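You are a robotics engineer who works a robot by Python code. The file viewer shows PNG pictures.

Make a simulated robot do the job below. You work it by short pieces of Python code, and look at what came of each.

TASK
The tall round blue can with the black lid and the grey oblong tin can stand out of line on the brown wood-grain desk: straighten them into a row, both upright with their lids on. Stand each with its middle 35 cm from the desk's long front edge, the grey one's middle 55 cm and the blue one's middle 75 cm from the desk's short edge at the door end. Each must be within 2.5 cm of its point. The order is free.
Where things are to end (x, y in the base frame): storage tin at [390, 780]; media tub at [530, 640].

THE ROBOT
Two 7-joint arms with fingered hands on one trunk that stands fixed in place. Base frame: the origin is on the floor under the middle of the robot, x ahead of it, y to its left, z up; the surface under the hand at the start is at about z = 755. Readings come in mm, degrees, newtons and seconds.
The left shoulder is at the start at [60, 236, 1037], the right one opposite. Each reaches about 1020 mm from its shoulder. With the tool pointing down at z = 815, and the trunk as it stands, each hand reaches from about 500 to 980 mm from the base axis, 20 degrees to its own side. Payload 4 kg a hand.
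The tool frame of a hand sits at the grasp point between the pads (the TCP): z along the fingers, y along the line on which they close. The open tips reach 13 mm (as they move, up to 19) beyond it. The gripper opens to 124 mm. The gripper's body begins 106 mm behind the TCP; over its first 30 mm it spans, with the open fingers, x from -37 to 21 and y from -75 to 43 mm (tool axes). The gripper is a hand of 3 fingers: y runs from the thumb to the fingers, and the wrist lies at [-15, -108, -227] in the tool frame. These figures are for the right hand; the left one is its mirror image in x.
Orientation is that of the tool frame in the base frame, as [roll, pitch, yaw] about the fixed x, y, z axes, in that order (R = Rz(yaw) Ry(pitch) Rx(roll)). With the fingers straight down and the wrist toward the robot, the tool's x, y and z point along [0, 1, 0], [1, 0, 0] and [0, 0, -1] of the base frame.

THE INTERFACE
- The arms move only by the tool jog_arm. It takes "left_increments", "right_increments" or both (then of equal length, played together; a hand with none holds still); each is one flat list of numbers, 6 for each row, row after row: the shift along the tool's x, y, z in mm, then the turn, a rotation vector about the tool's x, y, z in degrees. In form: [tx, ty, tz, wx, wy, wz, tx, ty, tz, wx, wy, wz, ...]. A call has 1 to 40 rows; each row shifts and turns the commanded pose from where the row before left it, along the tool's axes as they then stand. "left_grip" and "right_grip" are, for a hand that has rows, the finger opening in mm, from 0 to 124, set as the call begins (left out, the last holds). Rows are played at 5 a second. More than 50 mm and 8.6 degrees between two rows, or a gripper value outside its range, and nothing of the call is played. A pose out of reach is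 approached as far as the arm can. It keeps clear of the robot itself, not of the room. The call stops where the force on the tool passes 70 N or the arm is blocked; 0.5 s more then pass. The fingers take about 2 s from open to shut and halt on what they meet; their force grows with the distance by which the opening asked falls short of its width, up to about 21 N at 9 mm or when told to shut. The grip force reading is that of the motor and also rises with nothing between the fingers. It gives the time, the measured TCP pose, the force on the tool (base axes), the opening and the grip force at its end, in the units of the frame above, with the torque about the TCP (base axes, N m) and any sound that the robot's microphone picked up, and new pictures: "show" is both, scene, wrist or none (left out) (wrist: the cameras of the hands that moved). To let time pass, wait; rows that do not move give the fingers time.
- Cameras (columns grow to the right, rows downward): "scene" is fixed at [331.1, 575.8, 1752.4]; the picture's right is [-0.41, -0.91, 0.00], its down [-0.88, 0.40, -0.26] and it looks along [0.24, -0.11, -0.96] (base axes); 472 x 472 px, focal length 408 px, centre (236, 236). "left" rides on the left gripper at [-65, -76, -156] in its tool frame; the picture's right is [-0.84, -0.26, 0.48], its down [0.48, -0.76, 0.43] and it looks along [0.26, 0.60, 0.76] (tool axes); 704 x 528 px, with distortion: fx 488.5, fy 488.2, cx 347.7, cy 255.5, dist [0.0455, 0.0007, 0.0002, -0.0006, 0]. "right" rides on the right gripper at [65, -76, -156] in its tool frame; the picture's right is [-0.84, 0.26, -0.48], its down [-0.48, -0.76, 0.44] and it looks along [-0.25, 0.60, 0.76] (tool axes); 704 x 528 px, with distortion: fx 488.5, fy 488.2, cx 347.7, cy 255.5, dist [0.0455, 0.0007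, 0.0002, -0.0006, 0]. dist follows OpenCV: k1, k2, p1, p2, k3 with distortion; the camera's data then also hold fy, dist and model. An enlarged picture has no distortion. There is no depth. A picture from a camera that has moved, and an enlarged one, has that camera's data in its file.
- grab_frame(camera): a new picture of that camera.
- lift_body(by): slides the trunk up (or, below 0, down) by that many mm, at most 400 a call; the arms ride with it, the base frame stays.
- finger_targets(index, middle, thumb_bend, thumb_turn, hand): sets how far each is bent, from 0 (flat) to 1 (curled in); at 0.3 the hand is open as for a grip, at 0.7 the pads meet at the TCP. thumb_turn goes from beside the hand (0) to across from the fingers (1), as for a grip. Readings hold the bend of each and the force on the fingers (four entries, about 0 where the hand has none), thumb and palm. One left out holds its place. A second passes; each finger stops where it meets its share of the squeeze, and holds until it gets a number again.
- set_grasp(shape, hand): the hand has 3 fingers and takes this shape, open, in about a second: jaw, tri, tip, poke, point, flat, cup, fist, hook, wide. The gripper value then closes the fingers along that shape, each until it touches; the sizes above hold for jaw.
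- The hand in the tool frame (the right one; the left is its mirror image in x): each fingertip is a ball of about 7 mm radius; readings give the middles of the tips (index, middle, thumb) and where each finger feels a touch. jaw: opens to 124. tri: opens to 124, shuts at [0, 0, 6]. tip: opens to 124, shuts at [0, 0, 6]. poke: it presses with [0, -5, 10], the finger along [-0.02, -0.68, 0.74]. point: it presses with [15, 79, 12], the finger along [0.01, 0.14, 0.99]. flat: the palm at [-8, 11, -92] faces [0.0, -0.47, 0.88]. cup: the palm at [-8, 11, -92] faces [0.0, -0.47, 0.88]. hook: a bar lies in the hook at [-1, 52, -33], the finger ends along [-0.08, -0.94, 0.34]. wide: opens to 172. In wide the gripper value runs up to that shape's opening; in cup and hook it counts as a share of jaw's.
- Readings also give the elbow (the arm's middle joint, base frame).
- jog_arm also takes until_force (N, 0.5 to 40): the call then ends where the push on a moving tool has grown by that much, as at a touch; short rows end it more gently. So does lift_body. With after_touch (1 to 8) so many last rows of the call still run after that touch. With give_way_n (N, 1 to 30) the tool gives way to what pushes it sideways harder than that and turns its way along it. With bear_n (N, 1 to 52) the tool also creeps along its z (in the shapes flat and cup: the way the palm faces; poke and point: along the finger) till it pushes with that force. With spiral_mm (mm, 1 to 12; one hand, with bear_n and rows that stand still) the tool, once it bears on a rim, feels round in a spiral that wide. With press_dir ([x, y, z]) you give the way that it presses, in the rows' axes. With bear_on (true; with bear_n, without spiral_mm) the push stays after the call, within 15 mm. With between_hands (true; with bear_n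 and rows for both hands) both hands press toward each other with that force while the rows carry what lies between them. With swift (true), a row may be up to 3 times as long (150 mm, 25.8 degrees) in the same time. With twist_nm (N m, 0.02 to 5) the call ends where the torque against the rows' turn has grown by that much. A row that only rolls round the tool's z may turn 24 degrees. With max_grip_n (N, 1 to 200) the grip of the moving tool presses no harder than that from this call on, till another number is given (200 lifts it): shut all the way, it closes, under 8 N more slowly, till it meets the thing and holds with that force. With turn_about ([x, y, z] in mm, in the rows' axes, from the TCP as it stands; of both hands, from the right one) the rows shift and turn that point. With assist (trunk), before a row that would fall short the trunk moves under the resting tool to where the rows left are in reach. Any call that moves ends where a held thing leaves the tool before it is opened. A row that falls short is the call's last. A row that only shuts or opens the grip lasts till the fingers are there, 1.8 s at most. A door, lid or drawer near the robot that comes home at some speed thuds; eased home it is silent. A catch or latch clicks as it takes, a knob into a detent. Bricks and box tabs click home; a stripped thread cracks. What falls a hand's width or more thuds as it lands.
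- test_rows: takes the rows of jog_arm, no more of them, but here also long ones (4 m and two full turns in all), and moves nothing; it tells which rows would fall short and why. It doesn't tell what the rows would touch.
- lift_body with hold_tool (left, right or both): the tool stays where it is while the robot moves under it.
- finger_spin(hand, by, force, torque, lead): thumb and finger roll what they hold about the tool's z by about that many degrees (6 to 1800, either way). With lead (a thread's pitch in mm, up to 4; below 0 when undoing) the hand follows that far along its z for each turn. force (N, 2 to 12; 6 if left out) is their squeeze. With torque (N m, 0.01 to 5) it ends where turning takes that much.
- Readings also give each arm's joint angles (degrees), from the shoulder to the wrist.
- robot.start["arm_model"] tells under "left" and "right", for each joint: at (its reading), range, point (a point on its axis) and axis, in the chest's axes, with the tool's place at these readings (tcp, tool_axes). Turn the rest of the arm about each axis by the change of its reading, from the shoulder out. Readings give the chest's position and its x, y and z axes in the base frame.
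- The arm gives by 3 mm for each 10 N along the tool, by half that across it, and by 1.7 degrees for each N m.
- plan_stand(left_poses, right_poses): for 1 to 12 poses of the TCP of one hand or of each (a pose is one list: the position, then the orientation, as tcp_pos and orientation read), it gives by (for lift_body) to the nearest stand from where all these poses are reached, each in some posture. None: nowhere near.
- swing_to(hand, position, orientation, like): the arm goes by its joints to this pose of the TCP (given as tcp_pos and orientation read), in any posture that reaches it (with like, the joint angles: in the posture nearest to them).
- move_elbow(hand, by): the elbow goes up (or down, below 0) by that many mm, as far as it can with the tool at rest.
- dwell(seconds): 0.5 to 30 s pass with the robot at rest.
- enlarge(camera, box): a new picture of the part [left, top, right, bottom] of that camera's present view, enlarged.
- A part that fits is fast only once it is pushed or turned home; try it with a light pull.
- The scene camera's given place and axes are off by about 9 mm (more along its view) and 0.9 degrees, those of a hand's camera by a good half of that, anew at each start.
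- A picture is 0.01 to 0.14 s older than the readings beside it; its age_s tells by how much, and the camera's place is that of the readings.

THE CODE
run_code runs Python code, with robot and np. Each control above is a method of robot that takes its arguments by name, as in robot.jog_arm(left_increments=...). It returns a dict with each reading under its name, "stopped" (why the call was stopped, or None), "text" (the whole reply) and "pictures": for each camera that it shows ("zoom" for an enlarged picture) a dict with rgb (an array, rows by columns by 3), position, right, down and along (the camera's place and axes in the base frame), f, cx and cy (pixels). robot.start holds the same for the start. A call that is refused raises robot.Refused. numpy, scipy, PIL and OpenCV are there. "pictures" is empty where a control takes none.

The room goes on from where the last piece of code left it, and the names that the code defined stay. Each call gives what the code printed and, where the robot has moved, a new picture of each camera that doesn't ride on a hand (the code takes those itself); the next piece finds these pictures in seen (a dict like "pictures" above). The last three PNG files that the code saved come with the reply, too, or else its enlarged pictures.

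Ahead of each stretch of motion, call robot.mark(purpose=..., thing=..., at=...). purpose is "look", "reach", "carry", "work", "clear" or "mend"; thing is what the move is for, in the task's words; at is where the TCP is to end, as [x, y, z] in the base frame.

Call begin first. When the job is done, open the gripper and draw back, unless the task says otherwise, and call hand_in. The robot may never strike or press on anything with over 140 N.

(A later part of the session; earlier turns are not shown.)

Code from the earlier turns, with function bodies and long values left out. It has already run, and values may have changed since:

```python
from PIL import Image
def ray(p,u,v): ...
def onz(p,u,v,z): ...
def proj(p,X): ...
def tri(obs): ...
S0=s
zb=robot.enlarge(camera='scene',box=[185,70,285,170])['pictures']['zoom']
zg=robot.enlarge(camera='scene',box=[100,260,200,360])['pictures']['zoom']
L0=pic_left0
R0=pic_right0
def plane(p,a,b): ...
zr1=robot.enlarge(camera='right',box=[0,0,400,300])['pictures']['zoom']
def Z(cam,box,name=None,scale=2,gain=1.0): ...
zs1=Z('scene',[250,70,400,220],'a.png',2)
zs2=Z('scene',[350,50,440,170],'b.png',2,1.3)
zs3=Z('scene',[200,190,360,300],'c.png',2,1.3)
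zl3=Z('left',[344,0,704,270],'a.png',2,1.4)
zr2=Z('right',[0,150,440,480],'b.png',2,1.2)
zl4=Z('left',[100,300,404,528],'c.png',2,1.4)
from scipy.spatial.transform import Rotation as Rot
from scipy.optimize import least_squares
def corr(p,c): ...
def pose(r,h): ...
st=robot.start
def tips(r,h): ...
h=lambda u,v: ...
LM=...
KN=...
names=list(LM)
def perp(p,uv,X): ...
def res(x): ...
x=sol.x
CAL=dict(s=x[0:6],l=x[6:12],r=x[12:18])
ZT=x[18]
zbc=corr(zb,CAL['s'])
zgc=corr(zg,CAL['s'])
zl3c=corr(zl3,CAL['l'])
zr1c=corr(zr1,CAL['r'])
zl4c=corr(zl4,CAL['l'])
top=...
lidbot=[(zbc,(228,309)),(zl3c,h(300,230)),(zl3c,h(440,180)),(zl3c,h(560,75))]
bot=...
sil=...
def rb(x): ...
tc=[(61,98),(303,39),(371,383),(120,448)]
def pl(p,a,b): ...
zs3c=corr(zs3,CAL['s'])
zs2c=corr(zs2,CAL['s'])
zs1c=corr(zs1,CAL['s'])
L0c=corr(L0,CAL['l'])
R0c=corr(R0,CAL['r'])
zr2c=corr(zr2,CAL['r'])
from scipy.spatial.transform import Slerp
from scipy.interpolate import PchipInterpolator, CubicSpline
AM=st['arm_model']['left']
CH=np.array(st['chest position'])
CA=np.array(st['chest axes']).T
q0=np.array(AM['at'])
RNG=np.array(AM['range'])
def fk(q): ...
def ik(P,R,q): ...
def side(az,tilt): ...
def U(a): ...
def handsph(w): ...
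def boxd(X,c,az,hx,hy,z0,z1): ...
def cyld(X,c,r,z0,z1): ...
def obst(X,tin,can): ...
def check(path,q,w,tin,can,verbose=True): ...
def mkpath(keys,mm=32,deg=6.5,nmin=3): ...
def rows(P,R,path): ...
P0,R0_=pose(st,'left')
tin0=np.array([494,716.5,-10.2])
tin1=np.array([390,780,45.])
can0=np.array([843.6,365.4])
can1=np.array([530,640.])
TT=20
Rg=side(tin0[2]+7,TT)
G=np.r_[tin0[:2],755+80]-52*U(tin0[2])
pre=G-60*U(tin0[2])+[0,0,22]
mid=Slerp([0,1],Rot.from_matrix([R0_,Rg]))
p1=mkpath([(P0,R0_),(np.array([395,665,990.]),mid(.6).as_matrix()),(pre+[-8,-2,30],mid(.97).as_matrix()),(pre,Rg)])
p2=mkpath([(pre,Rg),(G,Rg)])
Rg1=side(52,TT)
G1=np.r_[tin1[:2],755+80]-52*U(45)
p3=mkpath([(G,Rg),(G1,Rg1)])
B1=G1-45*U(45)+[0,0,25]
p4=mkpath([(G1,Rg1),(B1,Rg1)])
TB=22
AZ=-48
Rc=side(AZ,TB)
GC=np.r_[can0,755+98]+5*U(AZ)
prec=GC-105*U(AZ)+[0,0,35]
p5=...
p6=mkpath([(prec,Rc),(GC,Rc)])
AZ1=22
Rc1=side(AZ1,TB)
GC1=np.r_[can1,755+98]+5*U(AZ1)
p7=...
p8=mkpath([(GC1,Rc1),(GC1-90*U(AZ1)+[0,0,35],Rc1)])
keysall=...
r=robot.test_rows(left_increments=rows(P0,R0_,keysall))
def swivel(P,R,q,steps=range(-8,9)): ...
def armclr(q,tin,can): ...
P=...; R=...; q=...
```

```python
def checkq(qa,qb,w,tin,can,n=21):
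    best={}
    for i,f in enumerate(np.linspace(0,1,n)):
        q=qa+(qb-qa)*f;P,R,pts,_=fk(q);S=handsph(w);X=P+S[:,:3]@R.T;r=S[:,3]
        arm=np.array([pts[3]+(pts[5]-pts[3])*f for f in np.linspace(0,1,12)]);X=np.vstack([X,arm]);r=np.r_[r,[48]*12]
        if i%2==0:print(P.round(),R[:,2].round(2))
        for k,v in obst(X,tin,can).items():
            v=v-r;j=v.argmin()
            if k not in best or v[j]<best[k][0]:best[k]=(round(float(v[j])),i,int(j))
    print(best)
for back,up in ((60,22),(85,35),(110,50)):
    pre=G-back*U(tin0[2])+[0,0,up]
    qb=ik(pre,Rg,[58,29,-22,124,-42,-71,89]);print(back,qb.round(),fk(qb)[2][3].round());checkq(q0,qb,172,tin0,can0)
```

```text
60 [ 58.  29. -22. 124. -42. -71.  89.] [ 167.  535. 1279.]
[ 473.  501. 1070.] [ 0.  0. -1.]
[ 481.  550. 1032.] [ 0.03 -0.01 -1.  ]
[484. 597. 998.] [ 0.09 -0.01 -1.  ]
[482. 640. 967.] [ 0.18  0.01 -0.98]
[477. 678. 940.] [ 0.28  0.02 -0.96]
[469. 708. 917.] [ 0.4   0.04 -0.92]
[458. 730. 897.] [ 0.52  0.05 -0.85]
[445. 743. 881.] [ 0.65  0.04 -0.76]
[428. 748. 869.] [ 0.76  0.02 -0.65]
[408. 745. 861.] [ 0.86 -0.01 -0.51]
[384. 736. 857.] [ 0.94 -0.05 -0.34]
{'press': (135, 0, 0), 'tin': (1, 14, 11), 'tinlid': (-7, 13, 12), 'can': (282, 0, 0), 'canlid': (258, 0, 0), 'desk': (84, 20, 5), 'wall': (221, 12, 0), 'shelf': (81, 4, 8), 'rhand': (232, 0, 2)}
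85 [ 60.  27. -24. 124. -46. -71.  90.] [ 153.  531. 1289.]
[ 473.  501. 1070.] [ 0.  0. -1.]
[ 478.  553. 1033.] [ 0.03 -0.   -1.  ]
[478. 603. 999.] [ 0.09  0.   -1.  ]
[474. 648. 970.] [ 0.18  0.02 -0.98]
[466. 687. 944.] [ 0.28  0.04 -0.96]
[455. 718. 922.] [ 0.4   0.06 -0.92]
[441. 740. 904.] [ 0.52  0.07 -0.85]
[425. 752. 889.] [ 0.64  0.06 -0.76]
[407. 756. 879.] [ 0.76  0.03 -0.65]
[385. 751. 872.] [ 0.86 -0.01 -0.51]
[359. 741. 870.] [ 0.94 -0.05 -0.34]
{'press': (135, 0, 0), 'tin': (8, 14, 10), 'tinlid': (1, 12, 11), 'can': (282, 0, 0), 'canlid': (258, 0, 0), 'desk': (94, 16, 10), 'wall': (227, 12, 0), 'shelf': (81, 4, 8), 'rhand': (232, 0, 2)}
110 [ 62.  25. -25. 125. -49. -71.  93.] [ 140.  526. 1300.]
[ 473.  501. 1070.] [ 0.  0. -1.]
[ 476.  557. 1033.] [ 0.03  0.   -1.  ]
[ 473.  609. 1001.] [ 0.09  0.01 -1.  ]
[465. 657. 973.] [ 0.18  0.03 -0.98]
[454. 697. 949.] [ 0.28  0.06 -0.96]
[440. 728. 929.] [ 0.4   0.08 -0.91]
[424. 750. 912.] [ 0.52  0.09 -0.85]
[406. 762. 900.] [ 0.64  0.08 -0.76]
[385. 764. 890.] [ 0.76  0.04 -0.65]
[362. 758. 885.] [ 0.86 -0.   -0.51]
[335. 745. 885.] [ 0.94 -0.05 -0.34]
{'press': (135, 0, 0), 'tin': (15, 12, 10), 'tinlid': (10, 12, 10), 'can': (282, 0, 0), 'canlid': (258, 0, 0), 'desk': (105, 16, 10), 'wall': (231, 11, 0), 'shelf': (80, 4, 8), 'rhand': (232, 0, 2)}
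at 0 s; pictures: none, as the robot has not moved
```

```python
W1=np.array([365,730,985.]);RW1=side(-5,35)
qb=ik(W1,RW1,[58,22,-20,124,-42,-62,85]);print(qb.round(),fk(qb)[2][3].round());checkq(q0,qb,172,tin0,can0)
pre=G-65*U(tin0[2])+[0,0,15]
pp=mkpath([(W1,RW1),(pre+[-8,0,45],side(-3.5,24)),(pre,Rg)]);check(pp,qb,150,tin0,can0)
print(Rot.from_matrix(RW1).as_euler('xyz',degrees=True))
```

```text
[ 53.   2. -21. 126. -58. -36.  95.] [  79.  418. 1392.]
[ 473.  501. 1070.] [ 0.  0. -1.]
[ 466.  545. 1049.] [ 0.02 -0.01 -1.  ]
[ 458.  586. 1031.] [ 0.06 -0.01 -1.  ]
[ 448.  624. 1017.] [ 0.13 -0.   -0.99]
[ 438.  658. 1007.] [ 0.22  0.01 -0.98]
[427. 686. 999.] [ 0.32  0.02 -0.95]
[416. 708. 993.] [ 0.42  0.03 -0.91]
[405. 723. 989.] [ 0.53  0.02 -0.85]
[392. 732. 987.] [ 0.64  0.   -0.77]
[379. 734. 986.] [ 0.73 -0.03 -0.68]
[365. 730. 985.] [ 0.82 -0.07 -0.57]
{'press': (135, 0, 0), 'tin': (87, 15, 10), 'tinlid': (64, 15, 10), 'can': (282, 0, 0), 'canlid': (258, 0, 0), 'desk': (205, 14, 10), 'wall': (264, 13, 0), 'shelf': (72, 9, 3), 'rhand': (232, 0, 2)}
{'press': (246, 6, 10), 'tin': (36, 6, 10), 'tinlid': (37, 4, 10), 'can': (489, 6, 10), 'canlid': (480, 6, 10), 'desk': (77, 6, 5), 'wall': (293, 6, 0), 'shelf': (134, 0, 3), 'rhand': (365, 6, 34)} 
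 q [ 60.  30. -20. 123. -42. -71.  88.] lim [ 69.  88. 125.  21. 108.  44.  78.] elbow [ 162.  541. 1273.]
[180.  55. 175.]
at 0 s; pictures: none, as the robot has not moved
```

```python
def show(r,h='left'):
    print('t',r['t'],'stopped',r['stopped'])
    for k in ('tcp_pos','orientation','contact_force','ft_torque','gripper_width','grip_force','finger forces','fingertips','joint angles','elbow'):print(' ',k,r.get(h+'_'+k))
    print('  chest',r.get('chest position'),[ (k,v) for k,v in r.items() if 'sound' in k or 'touch' in k])
robot.mark(purpose='reach',thing='grey oblong tin can',at=[float(v) for v in G.round()])
r=robot.set_grasp(shape='wide',hand='left');show(r)
r=robot.swing_to(hand='left',position=W1.tolist(),orientation=[180,55,175],like=[float(v) for v in qb]);show(r)
L1=robot.grab_frame(camera='left')['pictures']['left']
Image.fromarray(L1['rgb']).resize((1408,1056),Image.LANCZOS).save('a.png')
```

```text
t 0.9 stopped None
  tcp_pos [473.5, 501.3, 1068.1]
  orientation [-179.9, 0.1, 90.0]
  contact_force [-1.4, -0.4, 0.6]
  ft_torque [0.0, 0.03, -0.01]
  gripper_width 168.4
  grip_force 0.0
  finger forces [0.1, 0.0, 0.0, 0.0, 0.0, 0.0]
  fingertips [[-8.2, 91.8, -11.0], [9.2, 88.5, -10.1], [-0.4, -90.6, -12.8]]
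  joint angles [23.0, -8.2, -5.8, 113.3, 4.0, 33.6, -38.4]
  elbow [41.9, 369.5, 1414.0]
  chest [1.3, 1.7, 1036.0] []
t 5.4 stopped None
  tcp_pos [364.7, 730.5, 984.4]
  orientation [179.7, 55.1, 174.7]
  contact_force [-0.1, -0.2, 0.0]
  ft_torque [0.0, -0.01, 0.03]
  gripper_width 171.4
  grip_force 0.0
  finger forces [0.1, 0.0, 0.1, 0.1, 0.1, 0.0]
  fingertips [[-8.6, 93.0, -11.6], [8.9, 93.5, -11.9], [0.1, -92.0, -15.1]]
  joint angles [43.4, 2.0, -31.4, 126.0, -57.6, -37.1, 95.1]
  elbow [82.6, 415.2, 1391.7]
  chest [1.1, 2.0, 1036.0] []
at 5 s; pictures: scene, a.png
```

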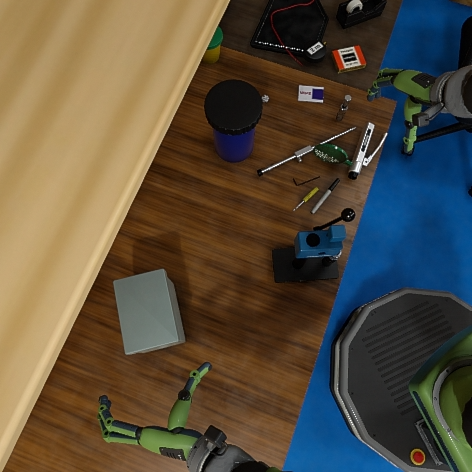

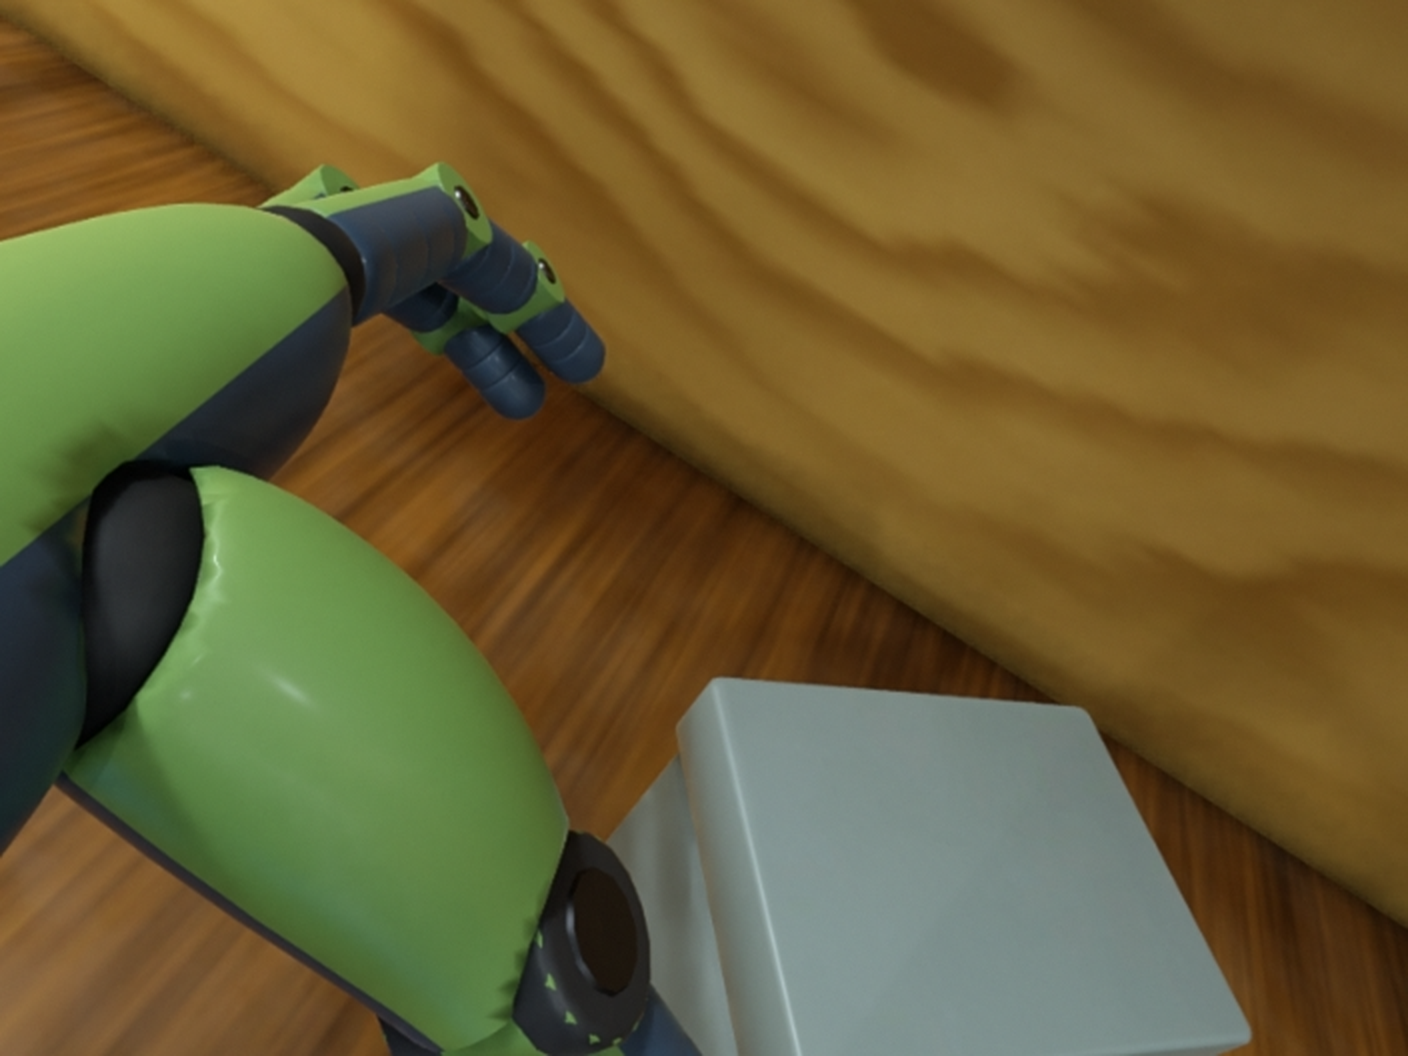

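```python
rW1=r
L1c=corr(L1,CAL['l'])
for a,b in [((120,448),(714,677)),((61,98),(1087,708)),((303,39),(1254,1040))]:
    print(tri([(zgc,*a),(L1c,*h(*b))]), onz(L1c,*h(*b),913), onz(L1,*h(*b),913))
print('lid bottom',tri([(L1c,*h(677,728))]+[({'position':[428,783,1500],'along':[0,0,-1],'right':[1,0,0],'down':[0,-1,0],'f':1,'cx':0,'cy':0},0,0)]))
zh=Z('scene',[90,345,230,472],'a.png',2,1.5);zhc=corr(zh,CAL['s'])
print(proj(zhc,tips(r,'left'))*2)
print(tips(r,'left'))
for uv in [(0,28),(600,400),(1400,920)]:
    X=onz(L1c,*h(*uv),755);print(X,(X[0]+X[1]-672)/2**.5)
```

```text
(array([427.65, 779.41, 922.4 ]), [np.float64(1.5767308939462799), np.float64(1.5767308939462112)]) [435.17 783.13 913.  ] [424.2  782.94 913.  ]
(array([577.19, 754.72, 919.91]), [np.float64(0.9737481431095287), np.float64(0.9737481431094511)]) [587.16 756.73 913.  ] [571.58 757.53 913.  ]
(array([558.97, 649.9 , 918.6 ]), [np.float64(0.6665518585030189), np.float64(0.6665518585029687)]) [566.73 650.26 913.  ] [552.37 653.7  913.  ]
lid bottom (array([429.51, 780.97, 891.09]), [np.float64(2.5266081133824856), np.float64(2.5266081133822915)])
[[ 80.53 441.03]
 [105.11 476.18]
 [776.48 227.16]]
[[368.31 823.5  998.37]
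 [358.14 824.95 984.19]
 [344.2  639.93 992.68]]
[ 241.75 1358.8   755.  ] 656.5854911641728
[ 552.03 1075.62  755.  ] 675.7491679163647
[968.69 664.17 755.  ] 679.4288367383207
at 5 s; pictures: a.png
```

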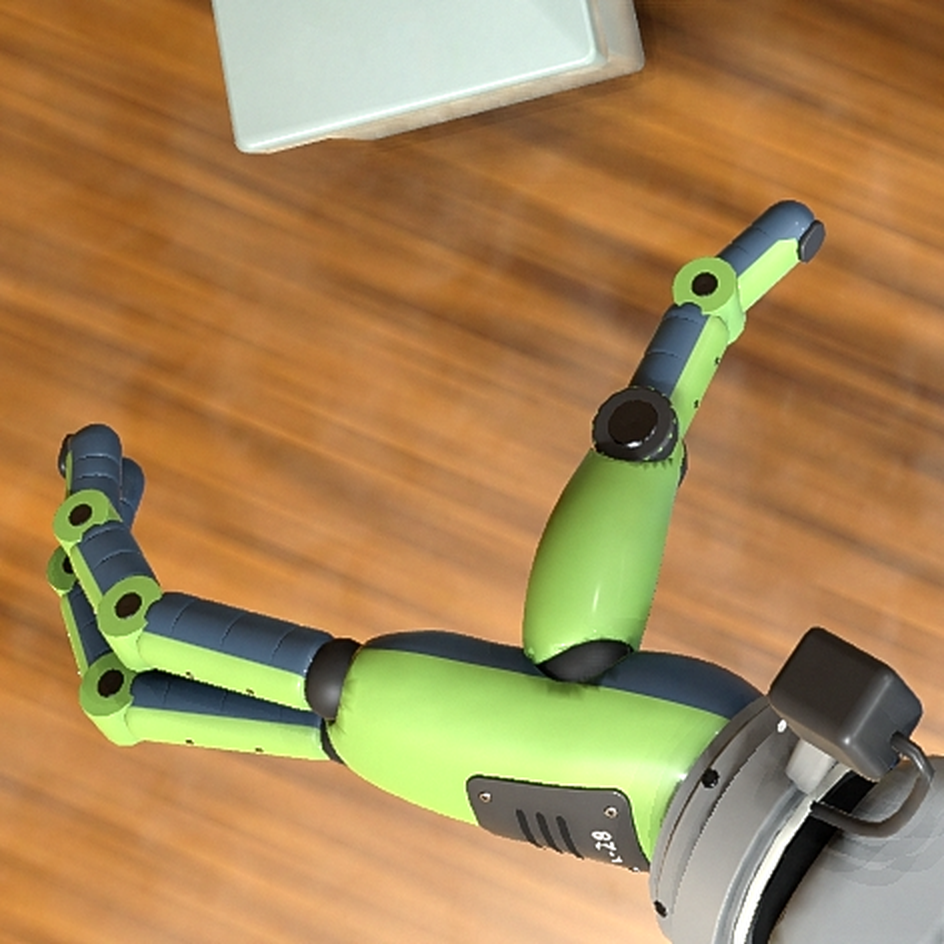

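```python
t1=tips(rW1,'left')
KN+=[('s',zh,h(98,447),t1[0],1),('s',zh,h(121,478),t1[1],1),('s',zh,h(789,224),t1[2],1),('l',L1,h(577,355),t1[0],1.5),('l',L1,h(518,392),t1[1],1.5)]
LM['c1']=([('s',zg,(120,448)),('l',L1,h(714,677))],None)
LM['c2']=([('s',zg,(61,98)),('l',L1,h(1088,707))],None)
LM['c3']=([('s',zg,(303,39)),('l',L1,h(1254,1040))],None)
def refit():
    global names,CAL,ZT,x,zbc,zgc,zl3c,zr1c,zl4c
    names=list(LM)
    x0=np.concatenate([np.zeros(18),[755]]+[onz(LM[n][0][0][1],*LM[n][0][0][2],760 if n[0]!='c' else 915) for n in names])
    sol=least_squares(res,x0);x=sol.x
    print(sol.cost,x[:6],x[6:12],x[12:18],x[18])
    CAL=dict(s=x[0:6],l=x[6:12],r=x[12:18]);ZT=x[18]
    zbc=corr(zb,CAL['s']);zgc=corr(zg,CAL['s']);zl3c=corr(zl3,CAL['l']);zr1c=corr(zr1,CAL['r']);zl4c=corr(zl4,CAL['l'])
    for i,n in enumerate(names):
        if n[0] in 'ct':print(n,x[19+3*i:22+3*i])
refit()
for c,p,uv,X,sg in KN: print(c,perp(corr(p,CAL[c]),uv,X))
def refitcan():
    global top,lidbot,bot,sil
    top=[(zbc,(92,165)),(zbc,(365,165)),(zbc,(225,44)),(zbc,(228,280)),(zbc,(130,245)),(zbc,(330,243)),(zl3c,h(79,60)),(zl3c,h(250,152)),(zl3c,h(370,106)),(zl3c,h(480,33))]
    lidbot=[(zbc,(228,309)),(zl3c,h(300,230)),(zl3c,h(440,180)),(zl3c,h(560,75))]
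    bot=[(zbc,(229,438)),(zbc,(170,416)),(zbc,(295,413)),(zl3c,h(500,595)),(zl3c,h(620,560)),(zl3c,h(700,478)),(zl3c,h(420,572)),(zr1c,(50,267)),(zr1c,(120,247))]
    sil=[(zbc,(132,285)),(zbc,(139,355)),(zbc,(330,280)),(zbc,(325,350)),(zl3c,h(228,240)),(zl3c,h(375,515)),(zl3c,h(603,35)),(zl3c,h(708,370)),(zr1c,(174,10)),(zr1c,(158,160))]
    sb=least_squares(rb,[830,370,190,62,50,52,25]);print(sb.x);return sb.x
cb=refitcan()
for H in (160,165):
    P=np.array([onz(zgc,*uv,ZT+H) for uv in tc]);print(H,P[:,:2].round(0).tolist(),P.mean(0),[np.linalg.norm(P[i]-P[i-1]).round(1) for i in range(4)])
b1=onz(zgc,349,112,ZT);b2=onz(zgc,405,390,ZT);print(b1,b2,np.linalg.norm(b1-b2),np.degrees(np.arctan2(*(b1-b2)[1::-1])))
Sc=corr(S0,CAL['s'])
for n,(u,v) in dict(corner=(1190/3,303/3),fe1=(1005/3,900/3),fe2=(845/3,1410/3)).items():
    X=onz(Sc,u,v,ZT);print(n,X,X[0]+X[1])
P,R=pose(rW1,'left');zhc=corr(zh,CAL['s'])
for n,a,xx in [('tip',(98,447),-8.6),('DIP',(81,515),-18),('PIP',(128,605),-20),('MCP',(335,678),-13),('ttip',(789,224),0),('tIP',(705,285),-13),('tMCP',(627,424),-22),('tCMC',(583,655),-12),('thenar',(525,600),-5),('palm',(440,633),-10)]:
    o,d=ray(zhc,*h(*a));o=(o-P)@R;d=d@R;print(n,o+d*(xx-o[0])/d[0])
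```

```text
20.697182194682668 [-6.49 -3.19 -3.58  1.21 -0.42 -0.01] [ 4.67 -1.96  0.52  0.1   0.54  0.21] [-0.92  0.96  0.67  0.2  -0.06  0.56] 754.6120841142841
tin [558.87 657.31 755.71]
c1 [430.71 784.01 916.55]
c2 [581.23 757.89 916.1 ]
c3 [562.65 651.85 913.71]
s [ 0.5   0.59 -0.13]
s [-0.03  1.37 -0.91]
s [ 2.19 -1.85  1.84]
s [ 0.01 -0.97  0.1 ]
l [-1.02 -0.88 -1.26]
l [-1.6  -1.33 -2.12]
r [-0.13 -0.52  0.07]
r [-1.1  -0.3  -0.85]
s [0.51 0.56 0.2 ]
s [-0.59  0.54  0.15]
s [-1.2   0.66  0.04]
l [-0.39  0.26  0.03]
l [-1.02  0.36 -0.21]
[845.41 365.31 193.71  66.07  51.87  53.22  24.48]
160 [[582.0, 759.0], [562.0, 651.0], [412.0, 679.0], [430.0, 785.0]] [496.56 718.68 914.61] [np.float64(153.4), np.float64(109.2), np.float64(153.1), np.float64(107.9)]
165 [[580.0, 758.0], [561.0, 651.0], [411.0, 679.0], [430.0, 784.0]] [495.6  717.86 919.61] [np.float64(152.5), np.float64(108.5), np.float64(152.2), np.float64(107.3)]
[559.05 656.93 754.61] [416.07 683.42 754.61] 145.407232932721 -10.495265493870598
corner [ 784.71 -110.99  754.61] 673.7205962834341
fe1 [360.09 312.49 754.61] 672.5817319168377
fe2 [ 80.02 593.7  754.61] 673.7163571019338
tip [ -8.6   92.23 -12.17]
DIP [-18.    93.2  -36.17]
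PIP [-20.    81.18 -65.81]
MCP [-13.    34.97 -98.37]
ttip [  0.   -92.5  -13.63]
tIP [-13.   -69.09 -31.56]
tMCP [-22.   -44.52 -67.47]
tCMC [ -12.    -22.9  -114.07]
thenar [ -5.    -9.89 -91.86]
palm [-10.    10.01 -95.16]
at 5 s; pictures: none, as the robot has not moved
```

```python
tin0=np.array([496.5,718.5,-10.3])
Rg=side(tin0[2]+4,TT);G=np.r_[tin0[:2],840]-49*U(tin0[2])
pre=G-50*U(tin0[2])+[0,0,10]
cur=[pose(rW1,'left')]
def go(keys,grip=None,mm=32,deg=6.5,tail=0,show_='none',nmin=3,**kw):
    global last
    P,R=cur[0];path=mkpath([(P,R)]+keys,mm,deg,nmin);inc=rows(P,R,path)+[0.]*6*tail
    a=dict(left_increments=inc,show=show_,**kw)
    if grip is not None:a['left_grip']=grip
    last=robot.jog_arm(**a);show(last)
    cur[0]=path[-1] if not last['stopped'] else pose(last,'left')
    print('  err',pose(last,'left')[0]-path[-1][0],np.degrees(Rot.from_matrix(pose(last,'left')[1]@path[-1][1].T).as_rotvec()))
    return last
keys=[(pre+[-14,2,50],side(-5.8,24)),(pre,Rg)]
check(mkpath([cur[0]]+keys),rW1['left_joint angles'],150,tin0,can0)
r=go(keys,grip=138,mm=28,show_='wrist')
L2=r['pictures']['left'];Image.fromarray(L2['rgb']).save('b.png')
zh=Z('scene',[100,300,230,430],'a.png',2,1.5);zhc=corr(zh,CAL['s'])
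print(proj(zhc,tips(r,'left'))*2)
```

```text
{'press': (241, 6, 10), 'tin': (28, 6, 10), 'tinlid': (29, 4, 10), 'can': (475, 6, 10), 'canlid': (467, 6, 10), 'desk': (77, 6, 5), 'wall': (277, 6, 0), 'shelf': (132, 0, 3), 'rhand': (356, 6, 35)} 
 q [ 52.  32. -28. 121. -43. -72.  92.] lim [ 77.  86. 115.  21. 108.  43.  77.] elbow [ 193.  534. 1267.]
t 7.5 stopped None
  tcp_pos [398.0, 735.2, 850.6]
  orientation [-179.6, 69.7, 174.1]
  contact_force [0.9, -0.3, 0.0]
  ft_torque [0.03, 0.02, 0.01]
  gripper_width 138.1
  grip_force 0.1
  finger forces [0.0, 0.0, 0.0, 0.1, 0.0, 0.0]
  fingertips [[-8.0, 75.1, 0.5], [8.9, 76.1, 2.0], [0.3, -76.7, -1.7]]
  joint angles [52.5, 31.4, -27.9, 121.4, -43.8, -72.1, 91.7]
  elbow [190.8, 534.5, 1271.1]
  chest [2.5, 1.8, 1036.6] []
  err [-1.1 -1.   0.6] [-0.11  0.31  0.02]
[[183.15 504.05]
 [198.4  518.56]
 [694.31 353.96]]
at 7 s; pictures: scene, b.png, a.png
```

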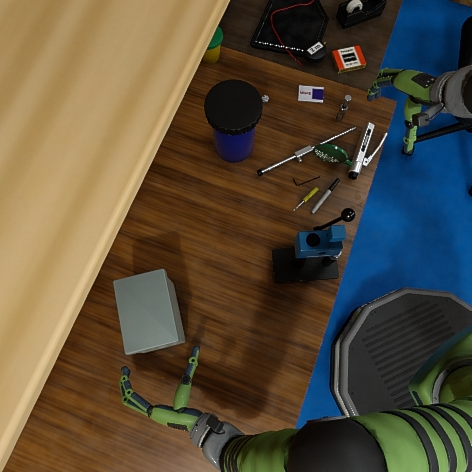

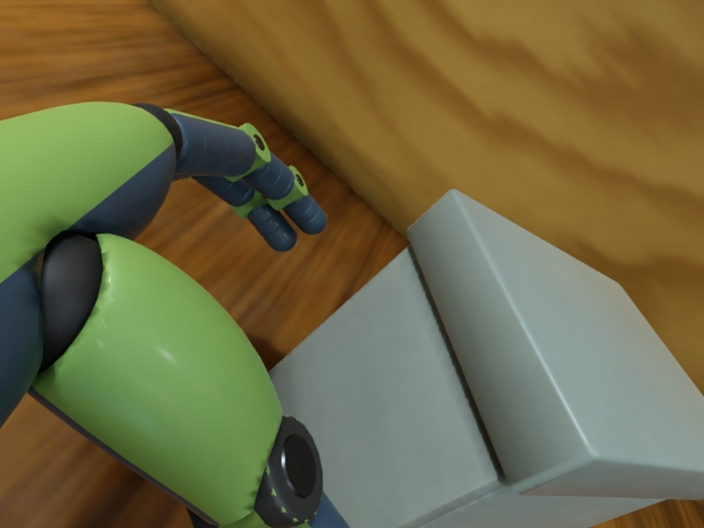

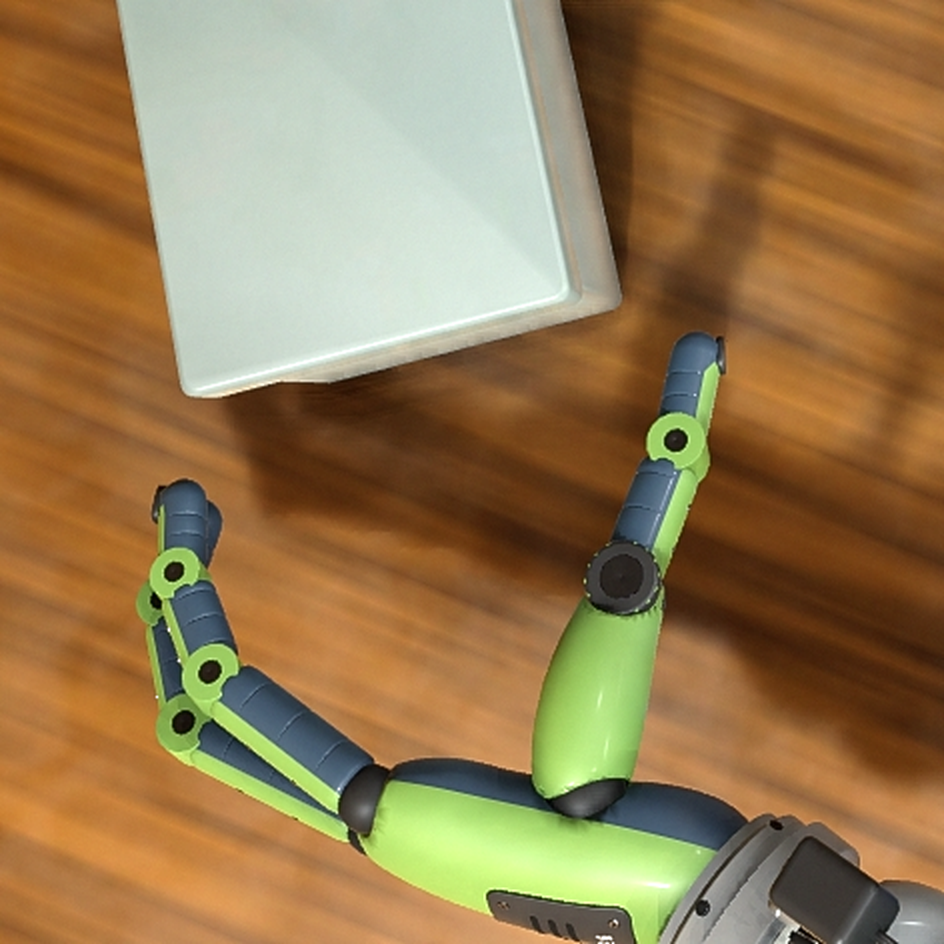

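```python
G=np.r_[tin0[:2],840]-46*U(tin0[2])
Gc=G+[1,1,0]
r=go([(Gc,Rg)],mm=18)
r=robot.jog_arm(left_increments=[0.]*6,left_grip=86,show='wrist');show(r)
L3=r['pictures']['left'];Image.fromarray(L3['rgb']).save('b.png')
zh=Z('scene',[95,260,225,400],'a.png',2,1.5);zhc=corr(zh,CAL['s'])
rG=r
```

```text
t 9.2 stopped None
  tcp_pos [453.5, 726.3, 841.2]
  orientation [-179.3, 69.7, 174.4]
  contact_force [-0.8, -0.3, -0.2]
  ft_torque [-0.01, 0.03, -0.01]
  gripper_width 137.1
  grip_force 0.1
  finger forces [0.0, 0.0, 0.0, 0.0, 0.0, 0.0]
  fingertips [[-7.9, 76.5, 0.8], [9.4, 75.7, 1.2], [-0.3, -75.8, -2.3]]
  joint angles [48.5, 33.4, -24.8, 119.4, -37.3, -68.5, 89.2]
  elbow [213.9, 525.5, 1263.8]
  chest [2.6, 1.8, 1036.6] []
  err [ 1.26 -1.42  1.2 ] [-0.21  0.32  0.04]
t 10.7 stopped None
  tcp_pos [453.6, 726.6, 841.0]
  orientation [-179.6, 69.8, 174.1]
  contact_force [-0.7, 1.3, 0.0]
  ft_torque [-0.02, -0.06, 0.02]
  gripper_width 97.8
  grip_force 21.2
  finger forces [14.4, 8.0, 0.0, 0.1, 22.2, 0.0]
  fingertips [[-7.9, 55.5, 4.1], [9.0, 56.8, 5.1], [1.3, -59.5, 5.9]]
  joint angles [48.5, 33.5, -24.8, 119.3, -37.1, -68.5, 89.2]
  elbow [213.4, 526.9, 1262.4]
  chest [2.6, 1.9, 1036.6] [('left_touch', [[-7.9, 52.1, 4.8], [8.8, 53.5, 4.1], [-1.7, -46.1, -29.3]])]
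at 11 s; pictures: scene, b.png, a.png
```

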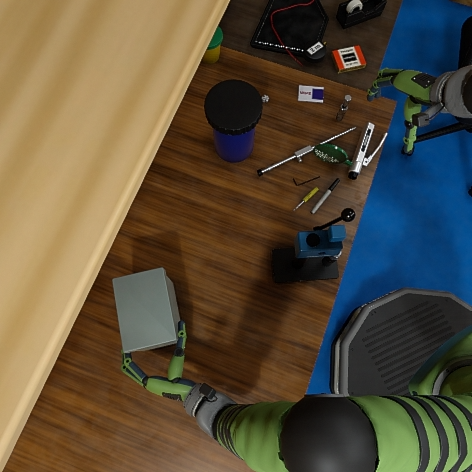

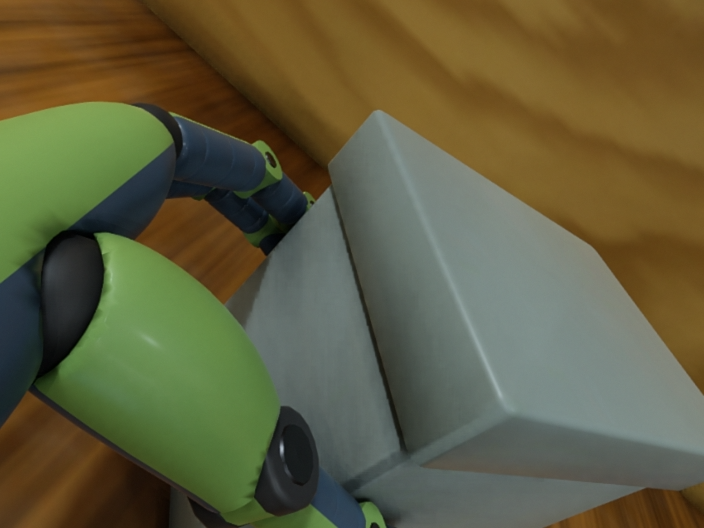

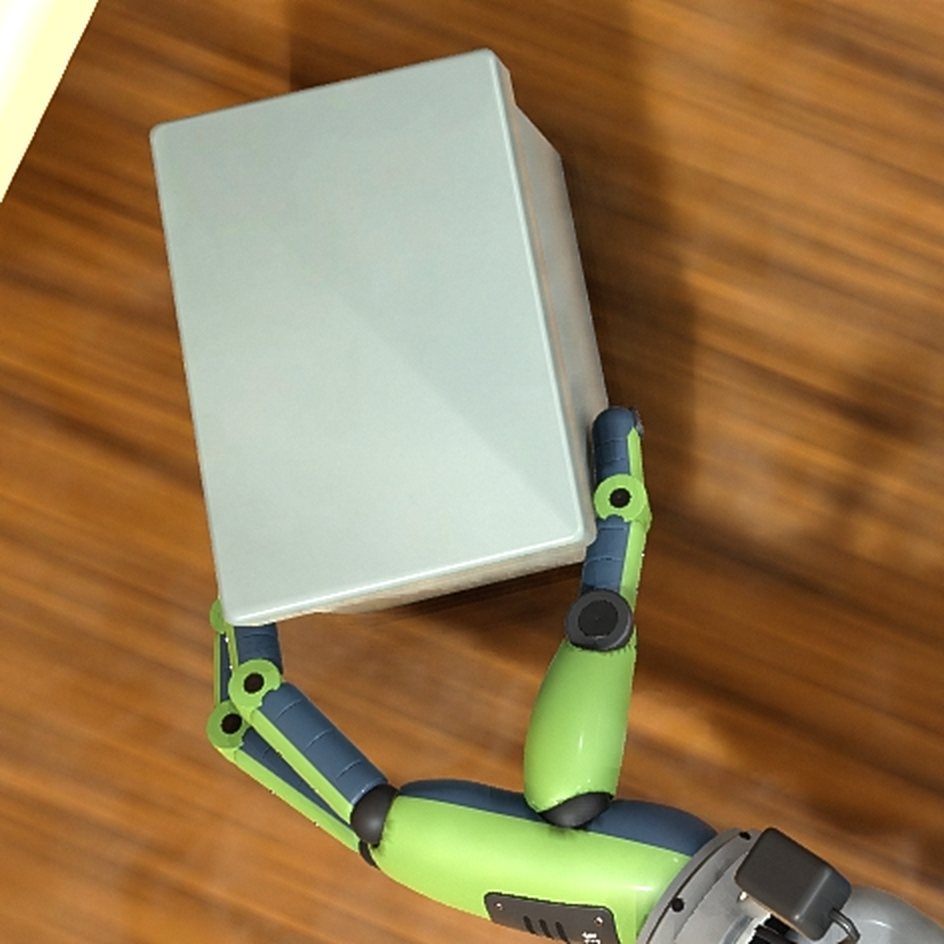

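```python
def tinpose(z,pts,H=160.5):
    P=np.array([onz(z,*uv,ZT+H) for uv in pts]);d=(P[0]-P[3])+(P[1]-P[2])
    return np.r_[P.mean(0)[:2],np.degrees(np.arctan2(d[1],d[0]))],[round(np.linalg.norm(P[i]-P[i-1]),1) for i in range(4)]
tinA,e=tinpose(zhc,[h(148,126),h(495,45),h(586,539),h(225,626)]);print(tinA,e)
robot.mark(purpose='carry',thing='grey oblong tin can',at=[355,745,840])
r=go([(Gc+[0,0,11],Rg)],tail=3,show_='wrist')
print(r['text'])
L4=r['pictures']['left'];Image.fromarray(L4['rgb']).save('b.png')
zh=Z('scene',[95,260,225,400],'a.png',2,1.5);zhc=corr(zh,CAL['s'])
```

```text
[501.14 719.99 -10.94] [np.float64(153.3), np.float64(109.5), np.float64(153.6), np.float64(108.4)]
t 12.4 stopped None
  tcp_pos [452.9, 727.2, 851.7]
  orientation [-179.2, 69.7, 174.4]
  contact_force [0.2, -0.2, -1.9]
  ft_torque [-0.05, 0.0, 0.04]
  gripper_width 96.9
  grip_force 21.5
  finger forces [13.8, 7.3, 0.0, 0.0, 21.4, 0.0]
  fingertips [[-7.7, 54.8, 5.3], [9.4, 56.2, 5.5], [0.0, -61.2, 4.2]]
  joint angles [48.1, 31.7, -24.9, 119.9, -37.7, -67.2, 89.6]
  elbow [206.6, 524.8, 1272.6]
  chest [2.7, 1.9, 1036.6] [('left_touch', [[-7.7, 51.8, 4.9], [9.0, 51.2, 5.1], [-3.1, -46.4, -29.9]])]
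  err [ 0.66 -0.52  0.7 ] [-0.24  0.33 -0.05]
t: 12.4
left_tcp_pos: [452.9, 727.2, 851.7]
left_orientation: [-179.2, 69.7, 174.4]
left_contact_force: [0.2, -0.2, -1.9]
left_mean force: [0.23, 0.28, -2.23]
left_ft_torque: [-0.05, 0.0, 0.04]
left_gripper_width: 96.9
left_grip_force: 21.5
left_shape: wide
left_bend: [0.39, 0.38, 0.38, 0.98]
left_finger forces: [13.8, 7.3, 0.0, 0.0, 21.4, 0.0]
left_fingertips: [[-7.7, 54.8, 5.3], [9.4, 56.2, 5.5], [0.0, -61.2, 4.2]]
left_touch: [[-7.7, 51.8, 4.9], [9.0, 51.2, 5.1], [-3.1, -46.4, -29.9]]
left_joint angles: [48.1, 31.7, -24.9, 119.9, -37.7, -67.2, 89.6]
left_elbow: [206.6, 524.8, 1272.6]
right_tcp_pos: [632.4, 103.2, 1012.2]
right_orientation: [-179.9, 0.1, 90.0]
right_contact_force: [-0.1, 0.0, 0.0]
right_mean force: [0.04, 0.04, -0.17]
right_ft_torque: [0.01, -0.01, 0.0]
right_gripper_width: 123.8
right_grip_force: 0.0
right_shape: jaw
right_bend: [0.3, 0.3, 0.3, 0.98]
right_finger forces: [0.0, 0.1, 0.0, 0.1, 0.0, 0.1]
right_fingertips: [[8.0, 69.4, 4.4], [-8.9, 68.6, 5.0], [0.0, -69.6, 1.3]]
right_joint angles: [-38.5, 39.1, 0.2, 90.0, -56.4, 45.3, 71.3]
right_elbow: [282.6, -168.2, 1363.2]
left joints allow a turn about the tool's z of: [290.0, -50.0]
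trunk travel left (down, up): [-400.0, 190.0]
chest position: [2.7, 1.9, 1036.6]
chest axes: [[1.0, 0.0, -0.0018], [0.0, 1.0, -0.0019], [0.0018, 0.0019, 1.0]]
at 12 s; pictures: scene, b.png, a.png
```

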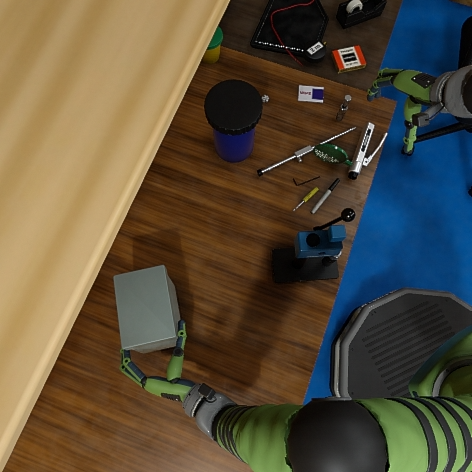

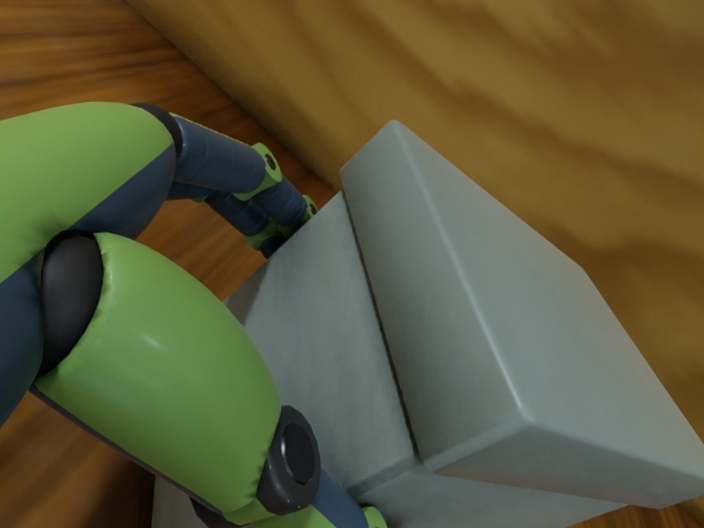

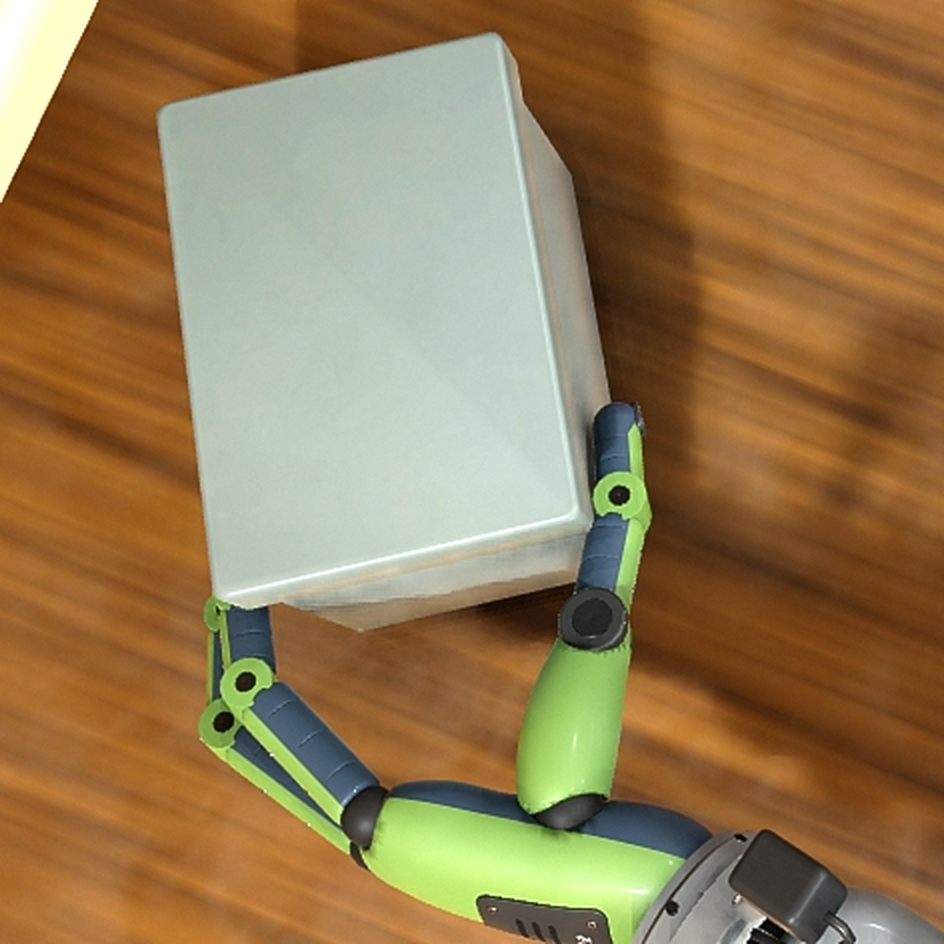

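```python
Pg,Rgm=pose(rG,'left')
dyaw=45-(-11.8);Rz=Rot.from_euler('z',dyaw,degrees=True).as_matrix()
off=np.r_[tinA[:2],0]-np.r_[Pg[:2],0]
G1=np.array([389.5,779.5,840.5])-Rz@off;Rg1=Rz@Rg;print(G1)
Rh=Rot.from_euler('z',dyaw*.25,degrees=True).as_matrix()
keys=[(np.r_[(Gc+(G1-Gc)*.25)[:2],842.5],Rh@Rg),(G1,Rg1)]
check(mkpath([cur[0]]+keys),r['left_joint angles'],100,None,can0)
r=go(keys,mm=14,deg=5,tail=2,show_='wrist');print(r['left_mean force'])
L5=r['pictures']['left'];Image.fromarray(L5['rgb']).save('b.png')
zt=Z('scene',[70,290,220,440],'a.png',2,1.3);ztc=corr(zt,CAL['s'])
```

```text
[357.94 743.34 840.5 ]
{'press': (144, 10, 32), 'can': (440, 0, 10), 'canlid': (432, 0, 10), 'desk': (67, 6, 5), 'wall': (268, 0, 0), 'shelf': (226, 0, 19), 'rhand': (319, 10, 36)} 
 q [ 36.  34. -17. 132.  41. -76.  74.] lim [ 81.  84. 122.  14. 123.  39.  83.] elbow [ 256.  490. 1274.]
t 15.7 stopped None
  tcp_pos [357.9, 742.9, 841.6]
  orientation [179.2, 70.0, -130.4]
  contact_force [1.7, 0.2, 0.5]
  ft_torque [0.14, 0.07, -0.11]
  gripper_width 111.8
  grip_force 20.4
  finger forces [15.5, 7.0, 0.1, 0.0, 24.2, 0.0]
  fingertips [[-7.7, 54.8, 5.3], [9.5, 56.4, 5.2], [0.5, -67.4, 2.5]]
  joint angles [35.5, 33.6, -17.5, 132.1, 40.4, -76.5, 74.6]
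  elbow [256.9, 487.6, 1276.9]
  chest [2.1, 0.3, 1038.0] [('left_touch', [[-8.3, 50.7, 5.3], [9.6, 51.3, 5.7], [-2.6, -47.8, -29.0]])]
  err [-0.04 -0.44  1.1 ] [ 0.18  0.21 -0.15]
[1.37, -0.18, 1.65]
at 16 s; pictures: scene, b.png, a.png
```

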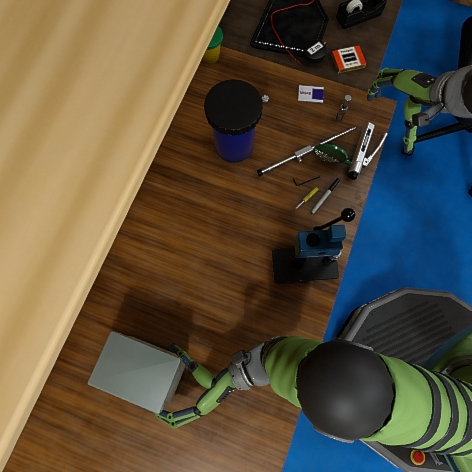

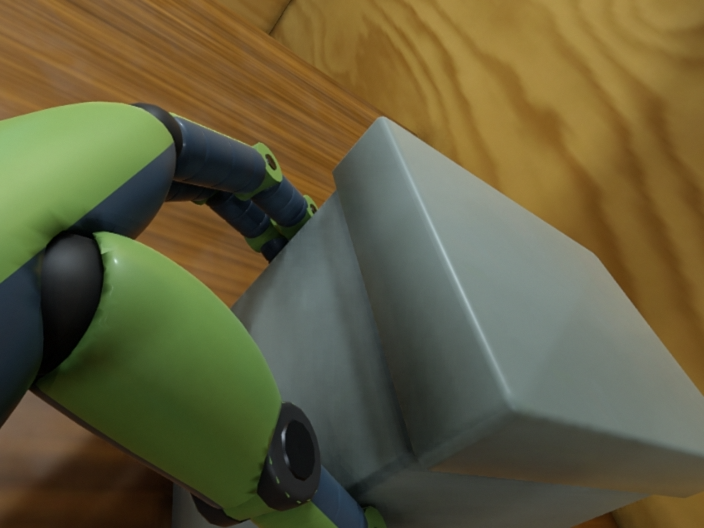

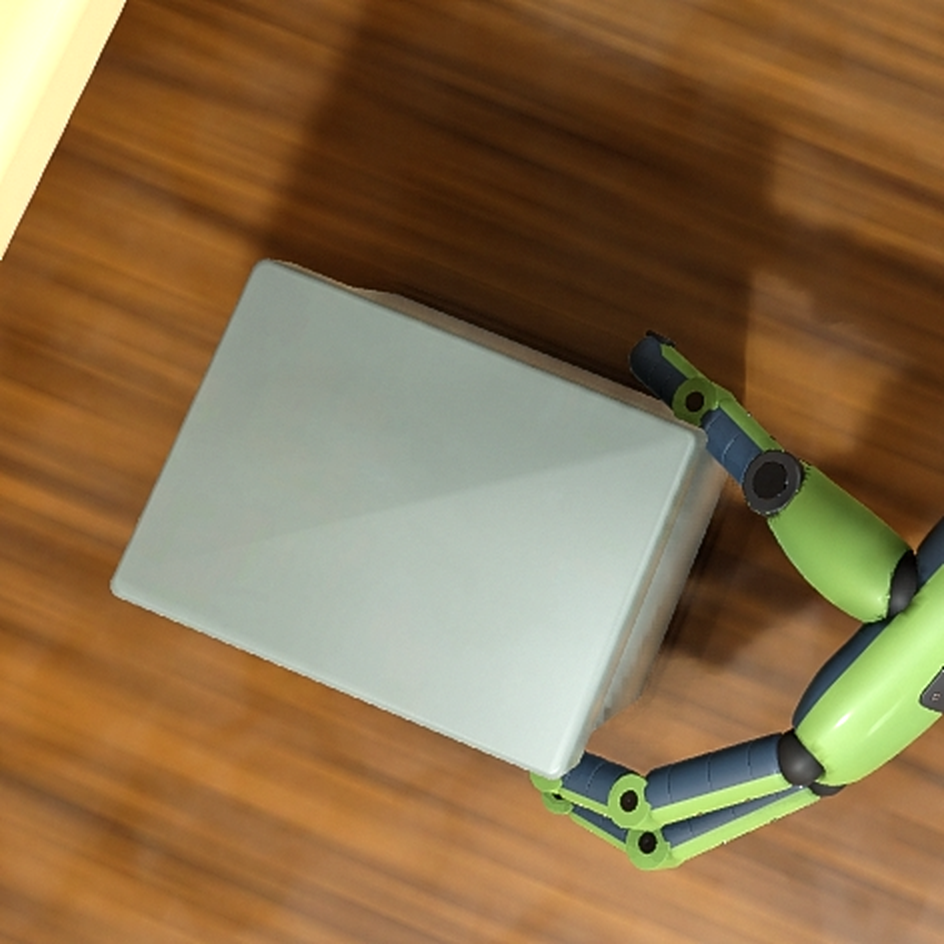

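```python
tinB,e=tinpose(ztc,[h(107,593),h(261,256),h(701,433),h(558,783)]);print(tinB,e)
L5c=corr(L5,CAL['l']);print([onz(L5c,*uv,915) for uv in [(384,116),(513,408),(598,255)]],[onz(ztc,*uv,915) for uv in [h(558,783),h(701,433),h(107,593)]])
can0=cb[:2].copy();tin1=tinB.copy()
TB=24;AZ=-55
Rc=side(AZ,TB);GC=np.r_[can0,755+97]+4*U(AZ);prec=GC-100*U(AZ)+[0,0,32]
B1=G1-48*U(45)+[0,0,25]
keysB=[(B1,Rg1),(np.array([325,690,945.]),side(42,22)),(np.array([400,660,990.]),side(24,TB)),(np.array([560,615,985.]),side(-16,TB)),(np.array([710,530,930.]),side(-48,TB)),(prec,Rc)]
pth=mkpath([cur[0]]+keysB,mm=34,deg=6.5);print(len(pth))
q=check(pth,r['left_joint angles'],140,tin1,can0)
q=check(mkpath([(prec,Rc),(GC,Rc)]),q,140,tin1,can0)
print(robot.test_rows(left_increments=rows(*cur[0],pth+[(GC,Rc)]))['text'])
```

```text
[394.06 779.63  45.06] [np.float64(152.6), np.float64(108.9), np.float64(153.2), np.float64(109.0)]
[array([305.67, 764.02, 915.  ]), array([378.73, 688.  , 915.  ]), array([414.36, 874.98, 915.  ])] [array([301.79, 764.37, 915.  ]), array([378.32, 686.72, 915.  ]), array([409.63, 872.37, 915.  ])]
24
{'press': (94, 23, 28), 'tin': (10, 0, 11), 'tinlid': (21, 3, 0), 'can': (57, 23, 0), 'canlid': (51, 23, 0), 'desk': (71, 0, 5), 'wall': (188, 20, 6), 'shelf': (86, 18, 19), 'rhand': (241, 23, 26)} 
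 q [ 29.  45.  -4.  86. -73. -40. 107.] lim [ 93.  73. 127.  -1.  91.  36.  64.] elbow [ 327.  467. 1223.]
{'press': (43, 5, 27), 'tin': (205, 0, 31), 'tinlid': (191, 0, 30), 'can': (6, 5, 11), 'canlid': (11, 5, 14), 'desk': (79, 5, 5), 'wall': (195, 0, 6), 'shelf': (124, 0, 30), 'rhand': (175, 5, 26)} 
 q [ 23.  52.  -2.  82. -62. -35.  99.] lim [100.  66. 143.  61.  92.  75.  66.] elbow [ 371.  434. 1190.]
left hand would fall short: row 5, 6 (row 5: joint 4 at its end (1 is at the shoulder); short by 11.0 mm and 1.0 degrees; another posture of the arm reaches the last pose; with assist the robot looks for a place from which the rows are in reach)
left fingertips at the last pose, as now bent (base frame): [[898.0, 387.0, 858.0], [895.0, 393.0, 842.0], [795.0, 322.0, 851.0]]
at 16 s; pictures: scene
```

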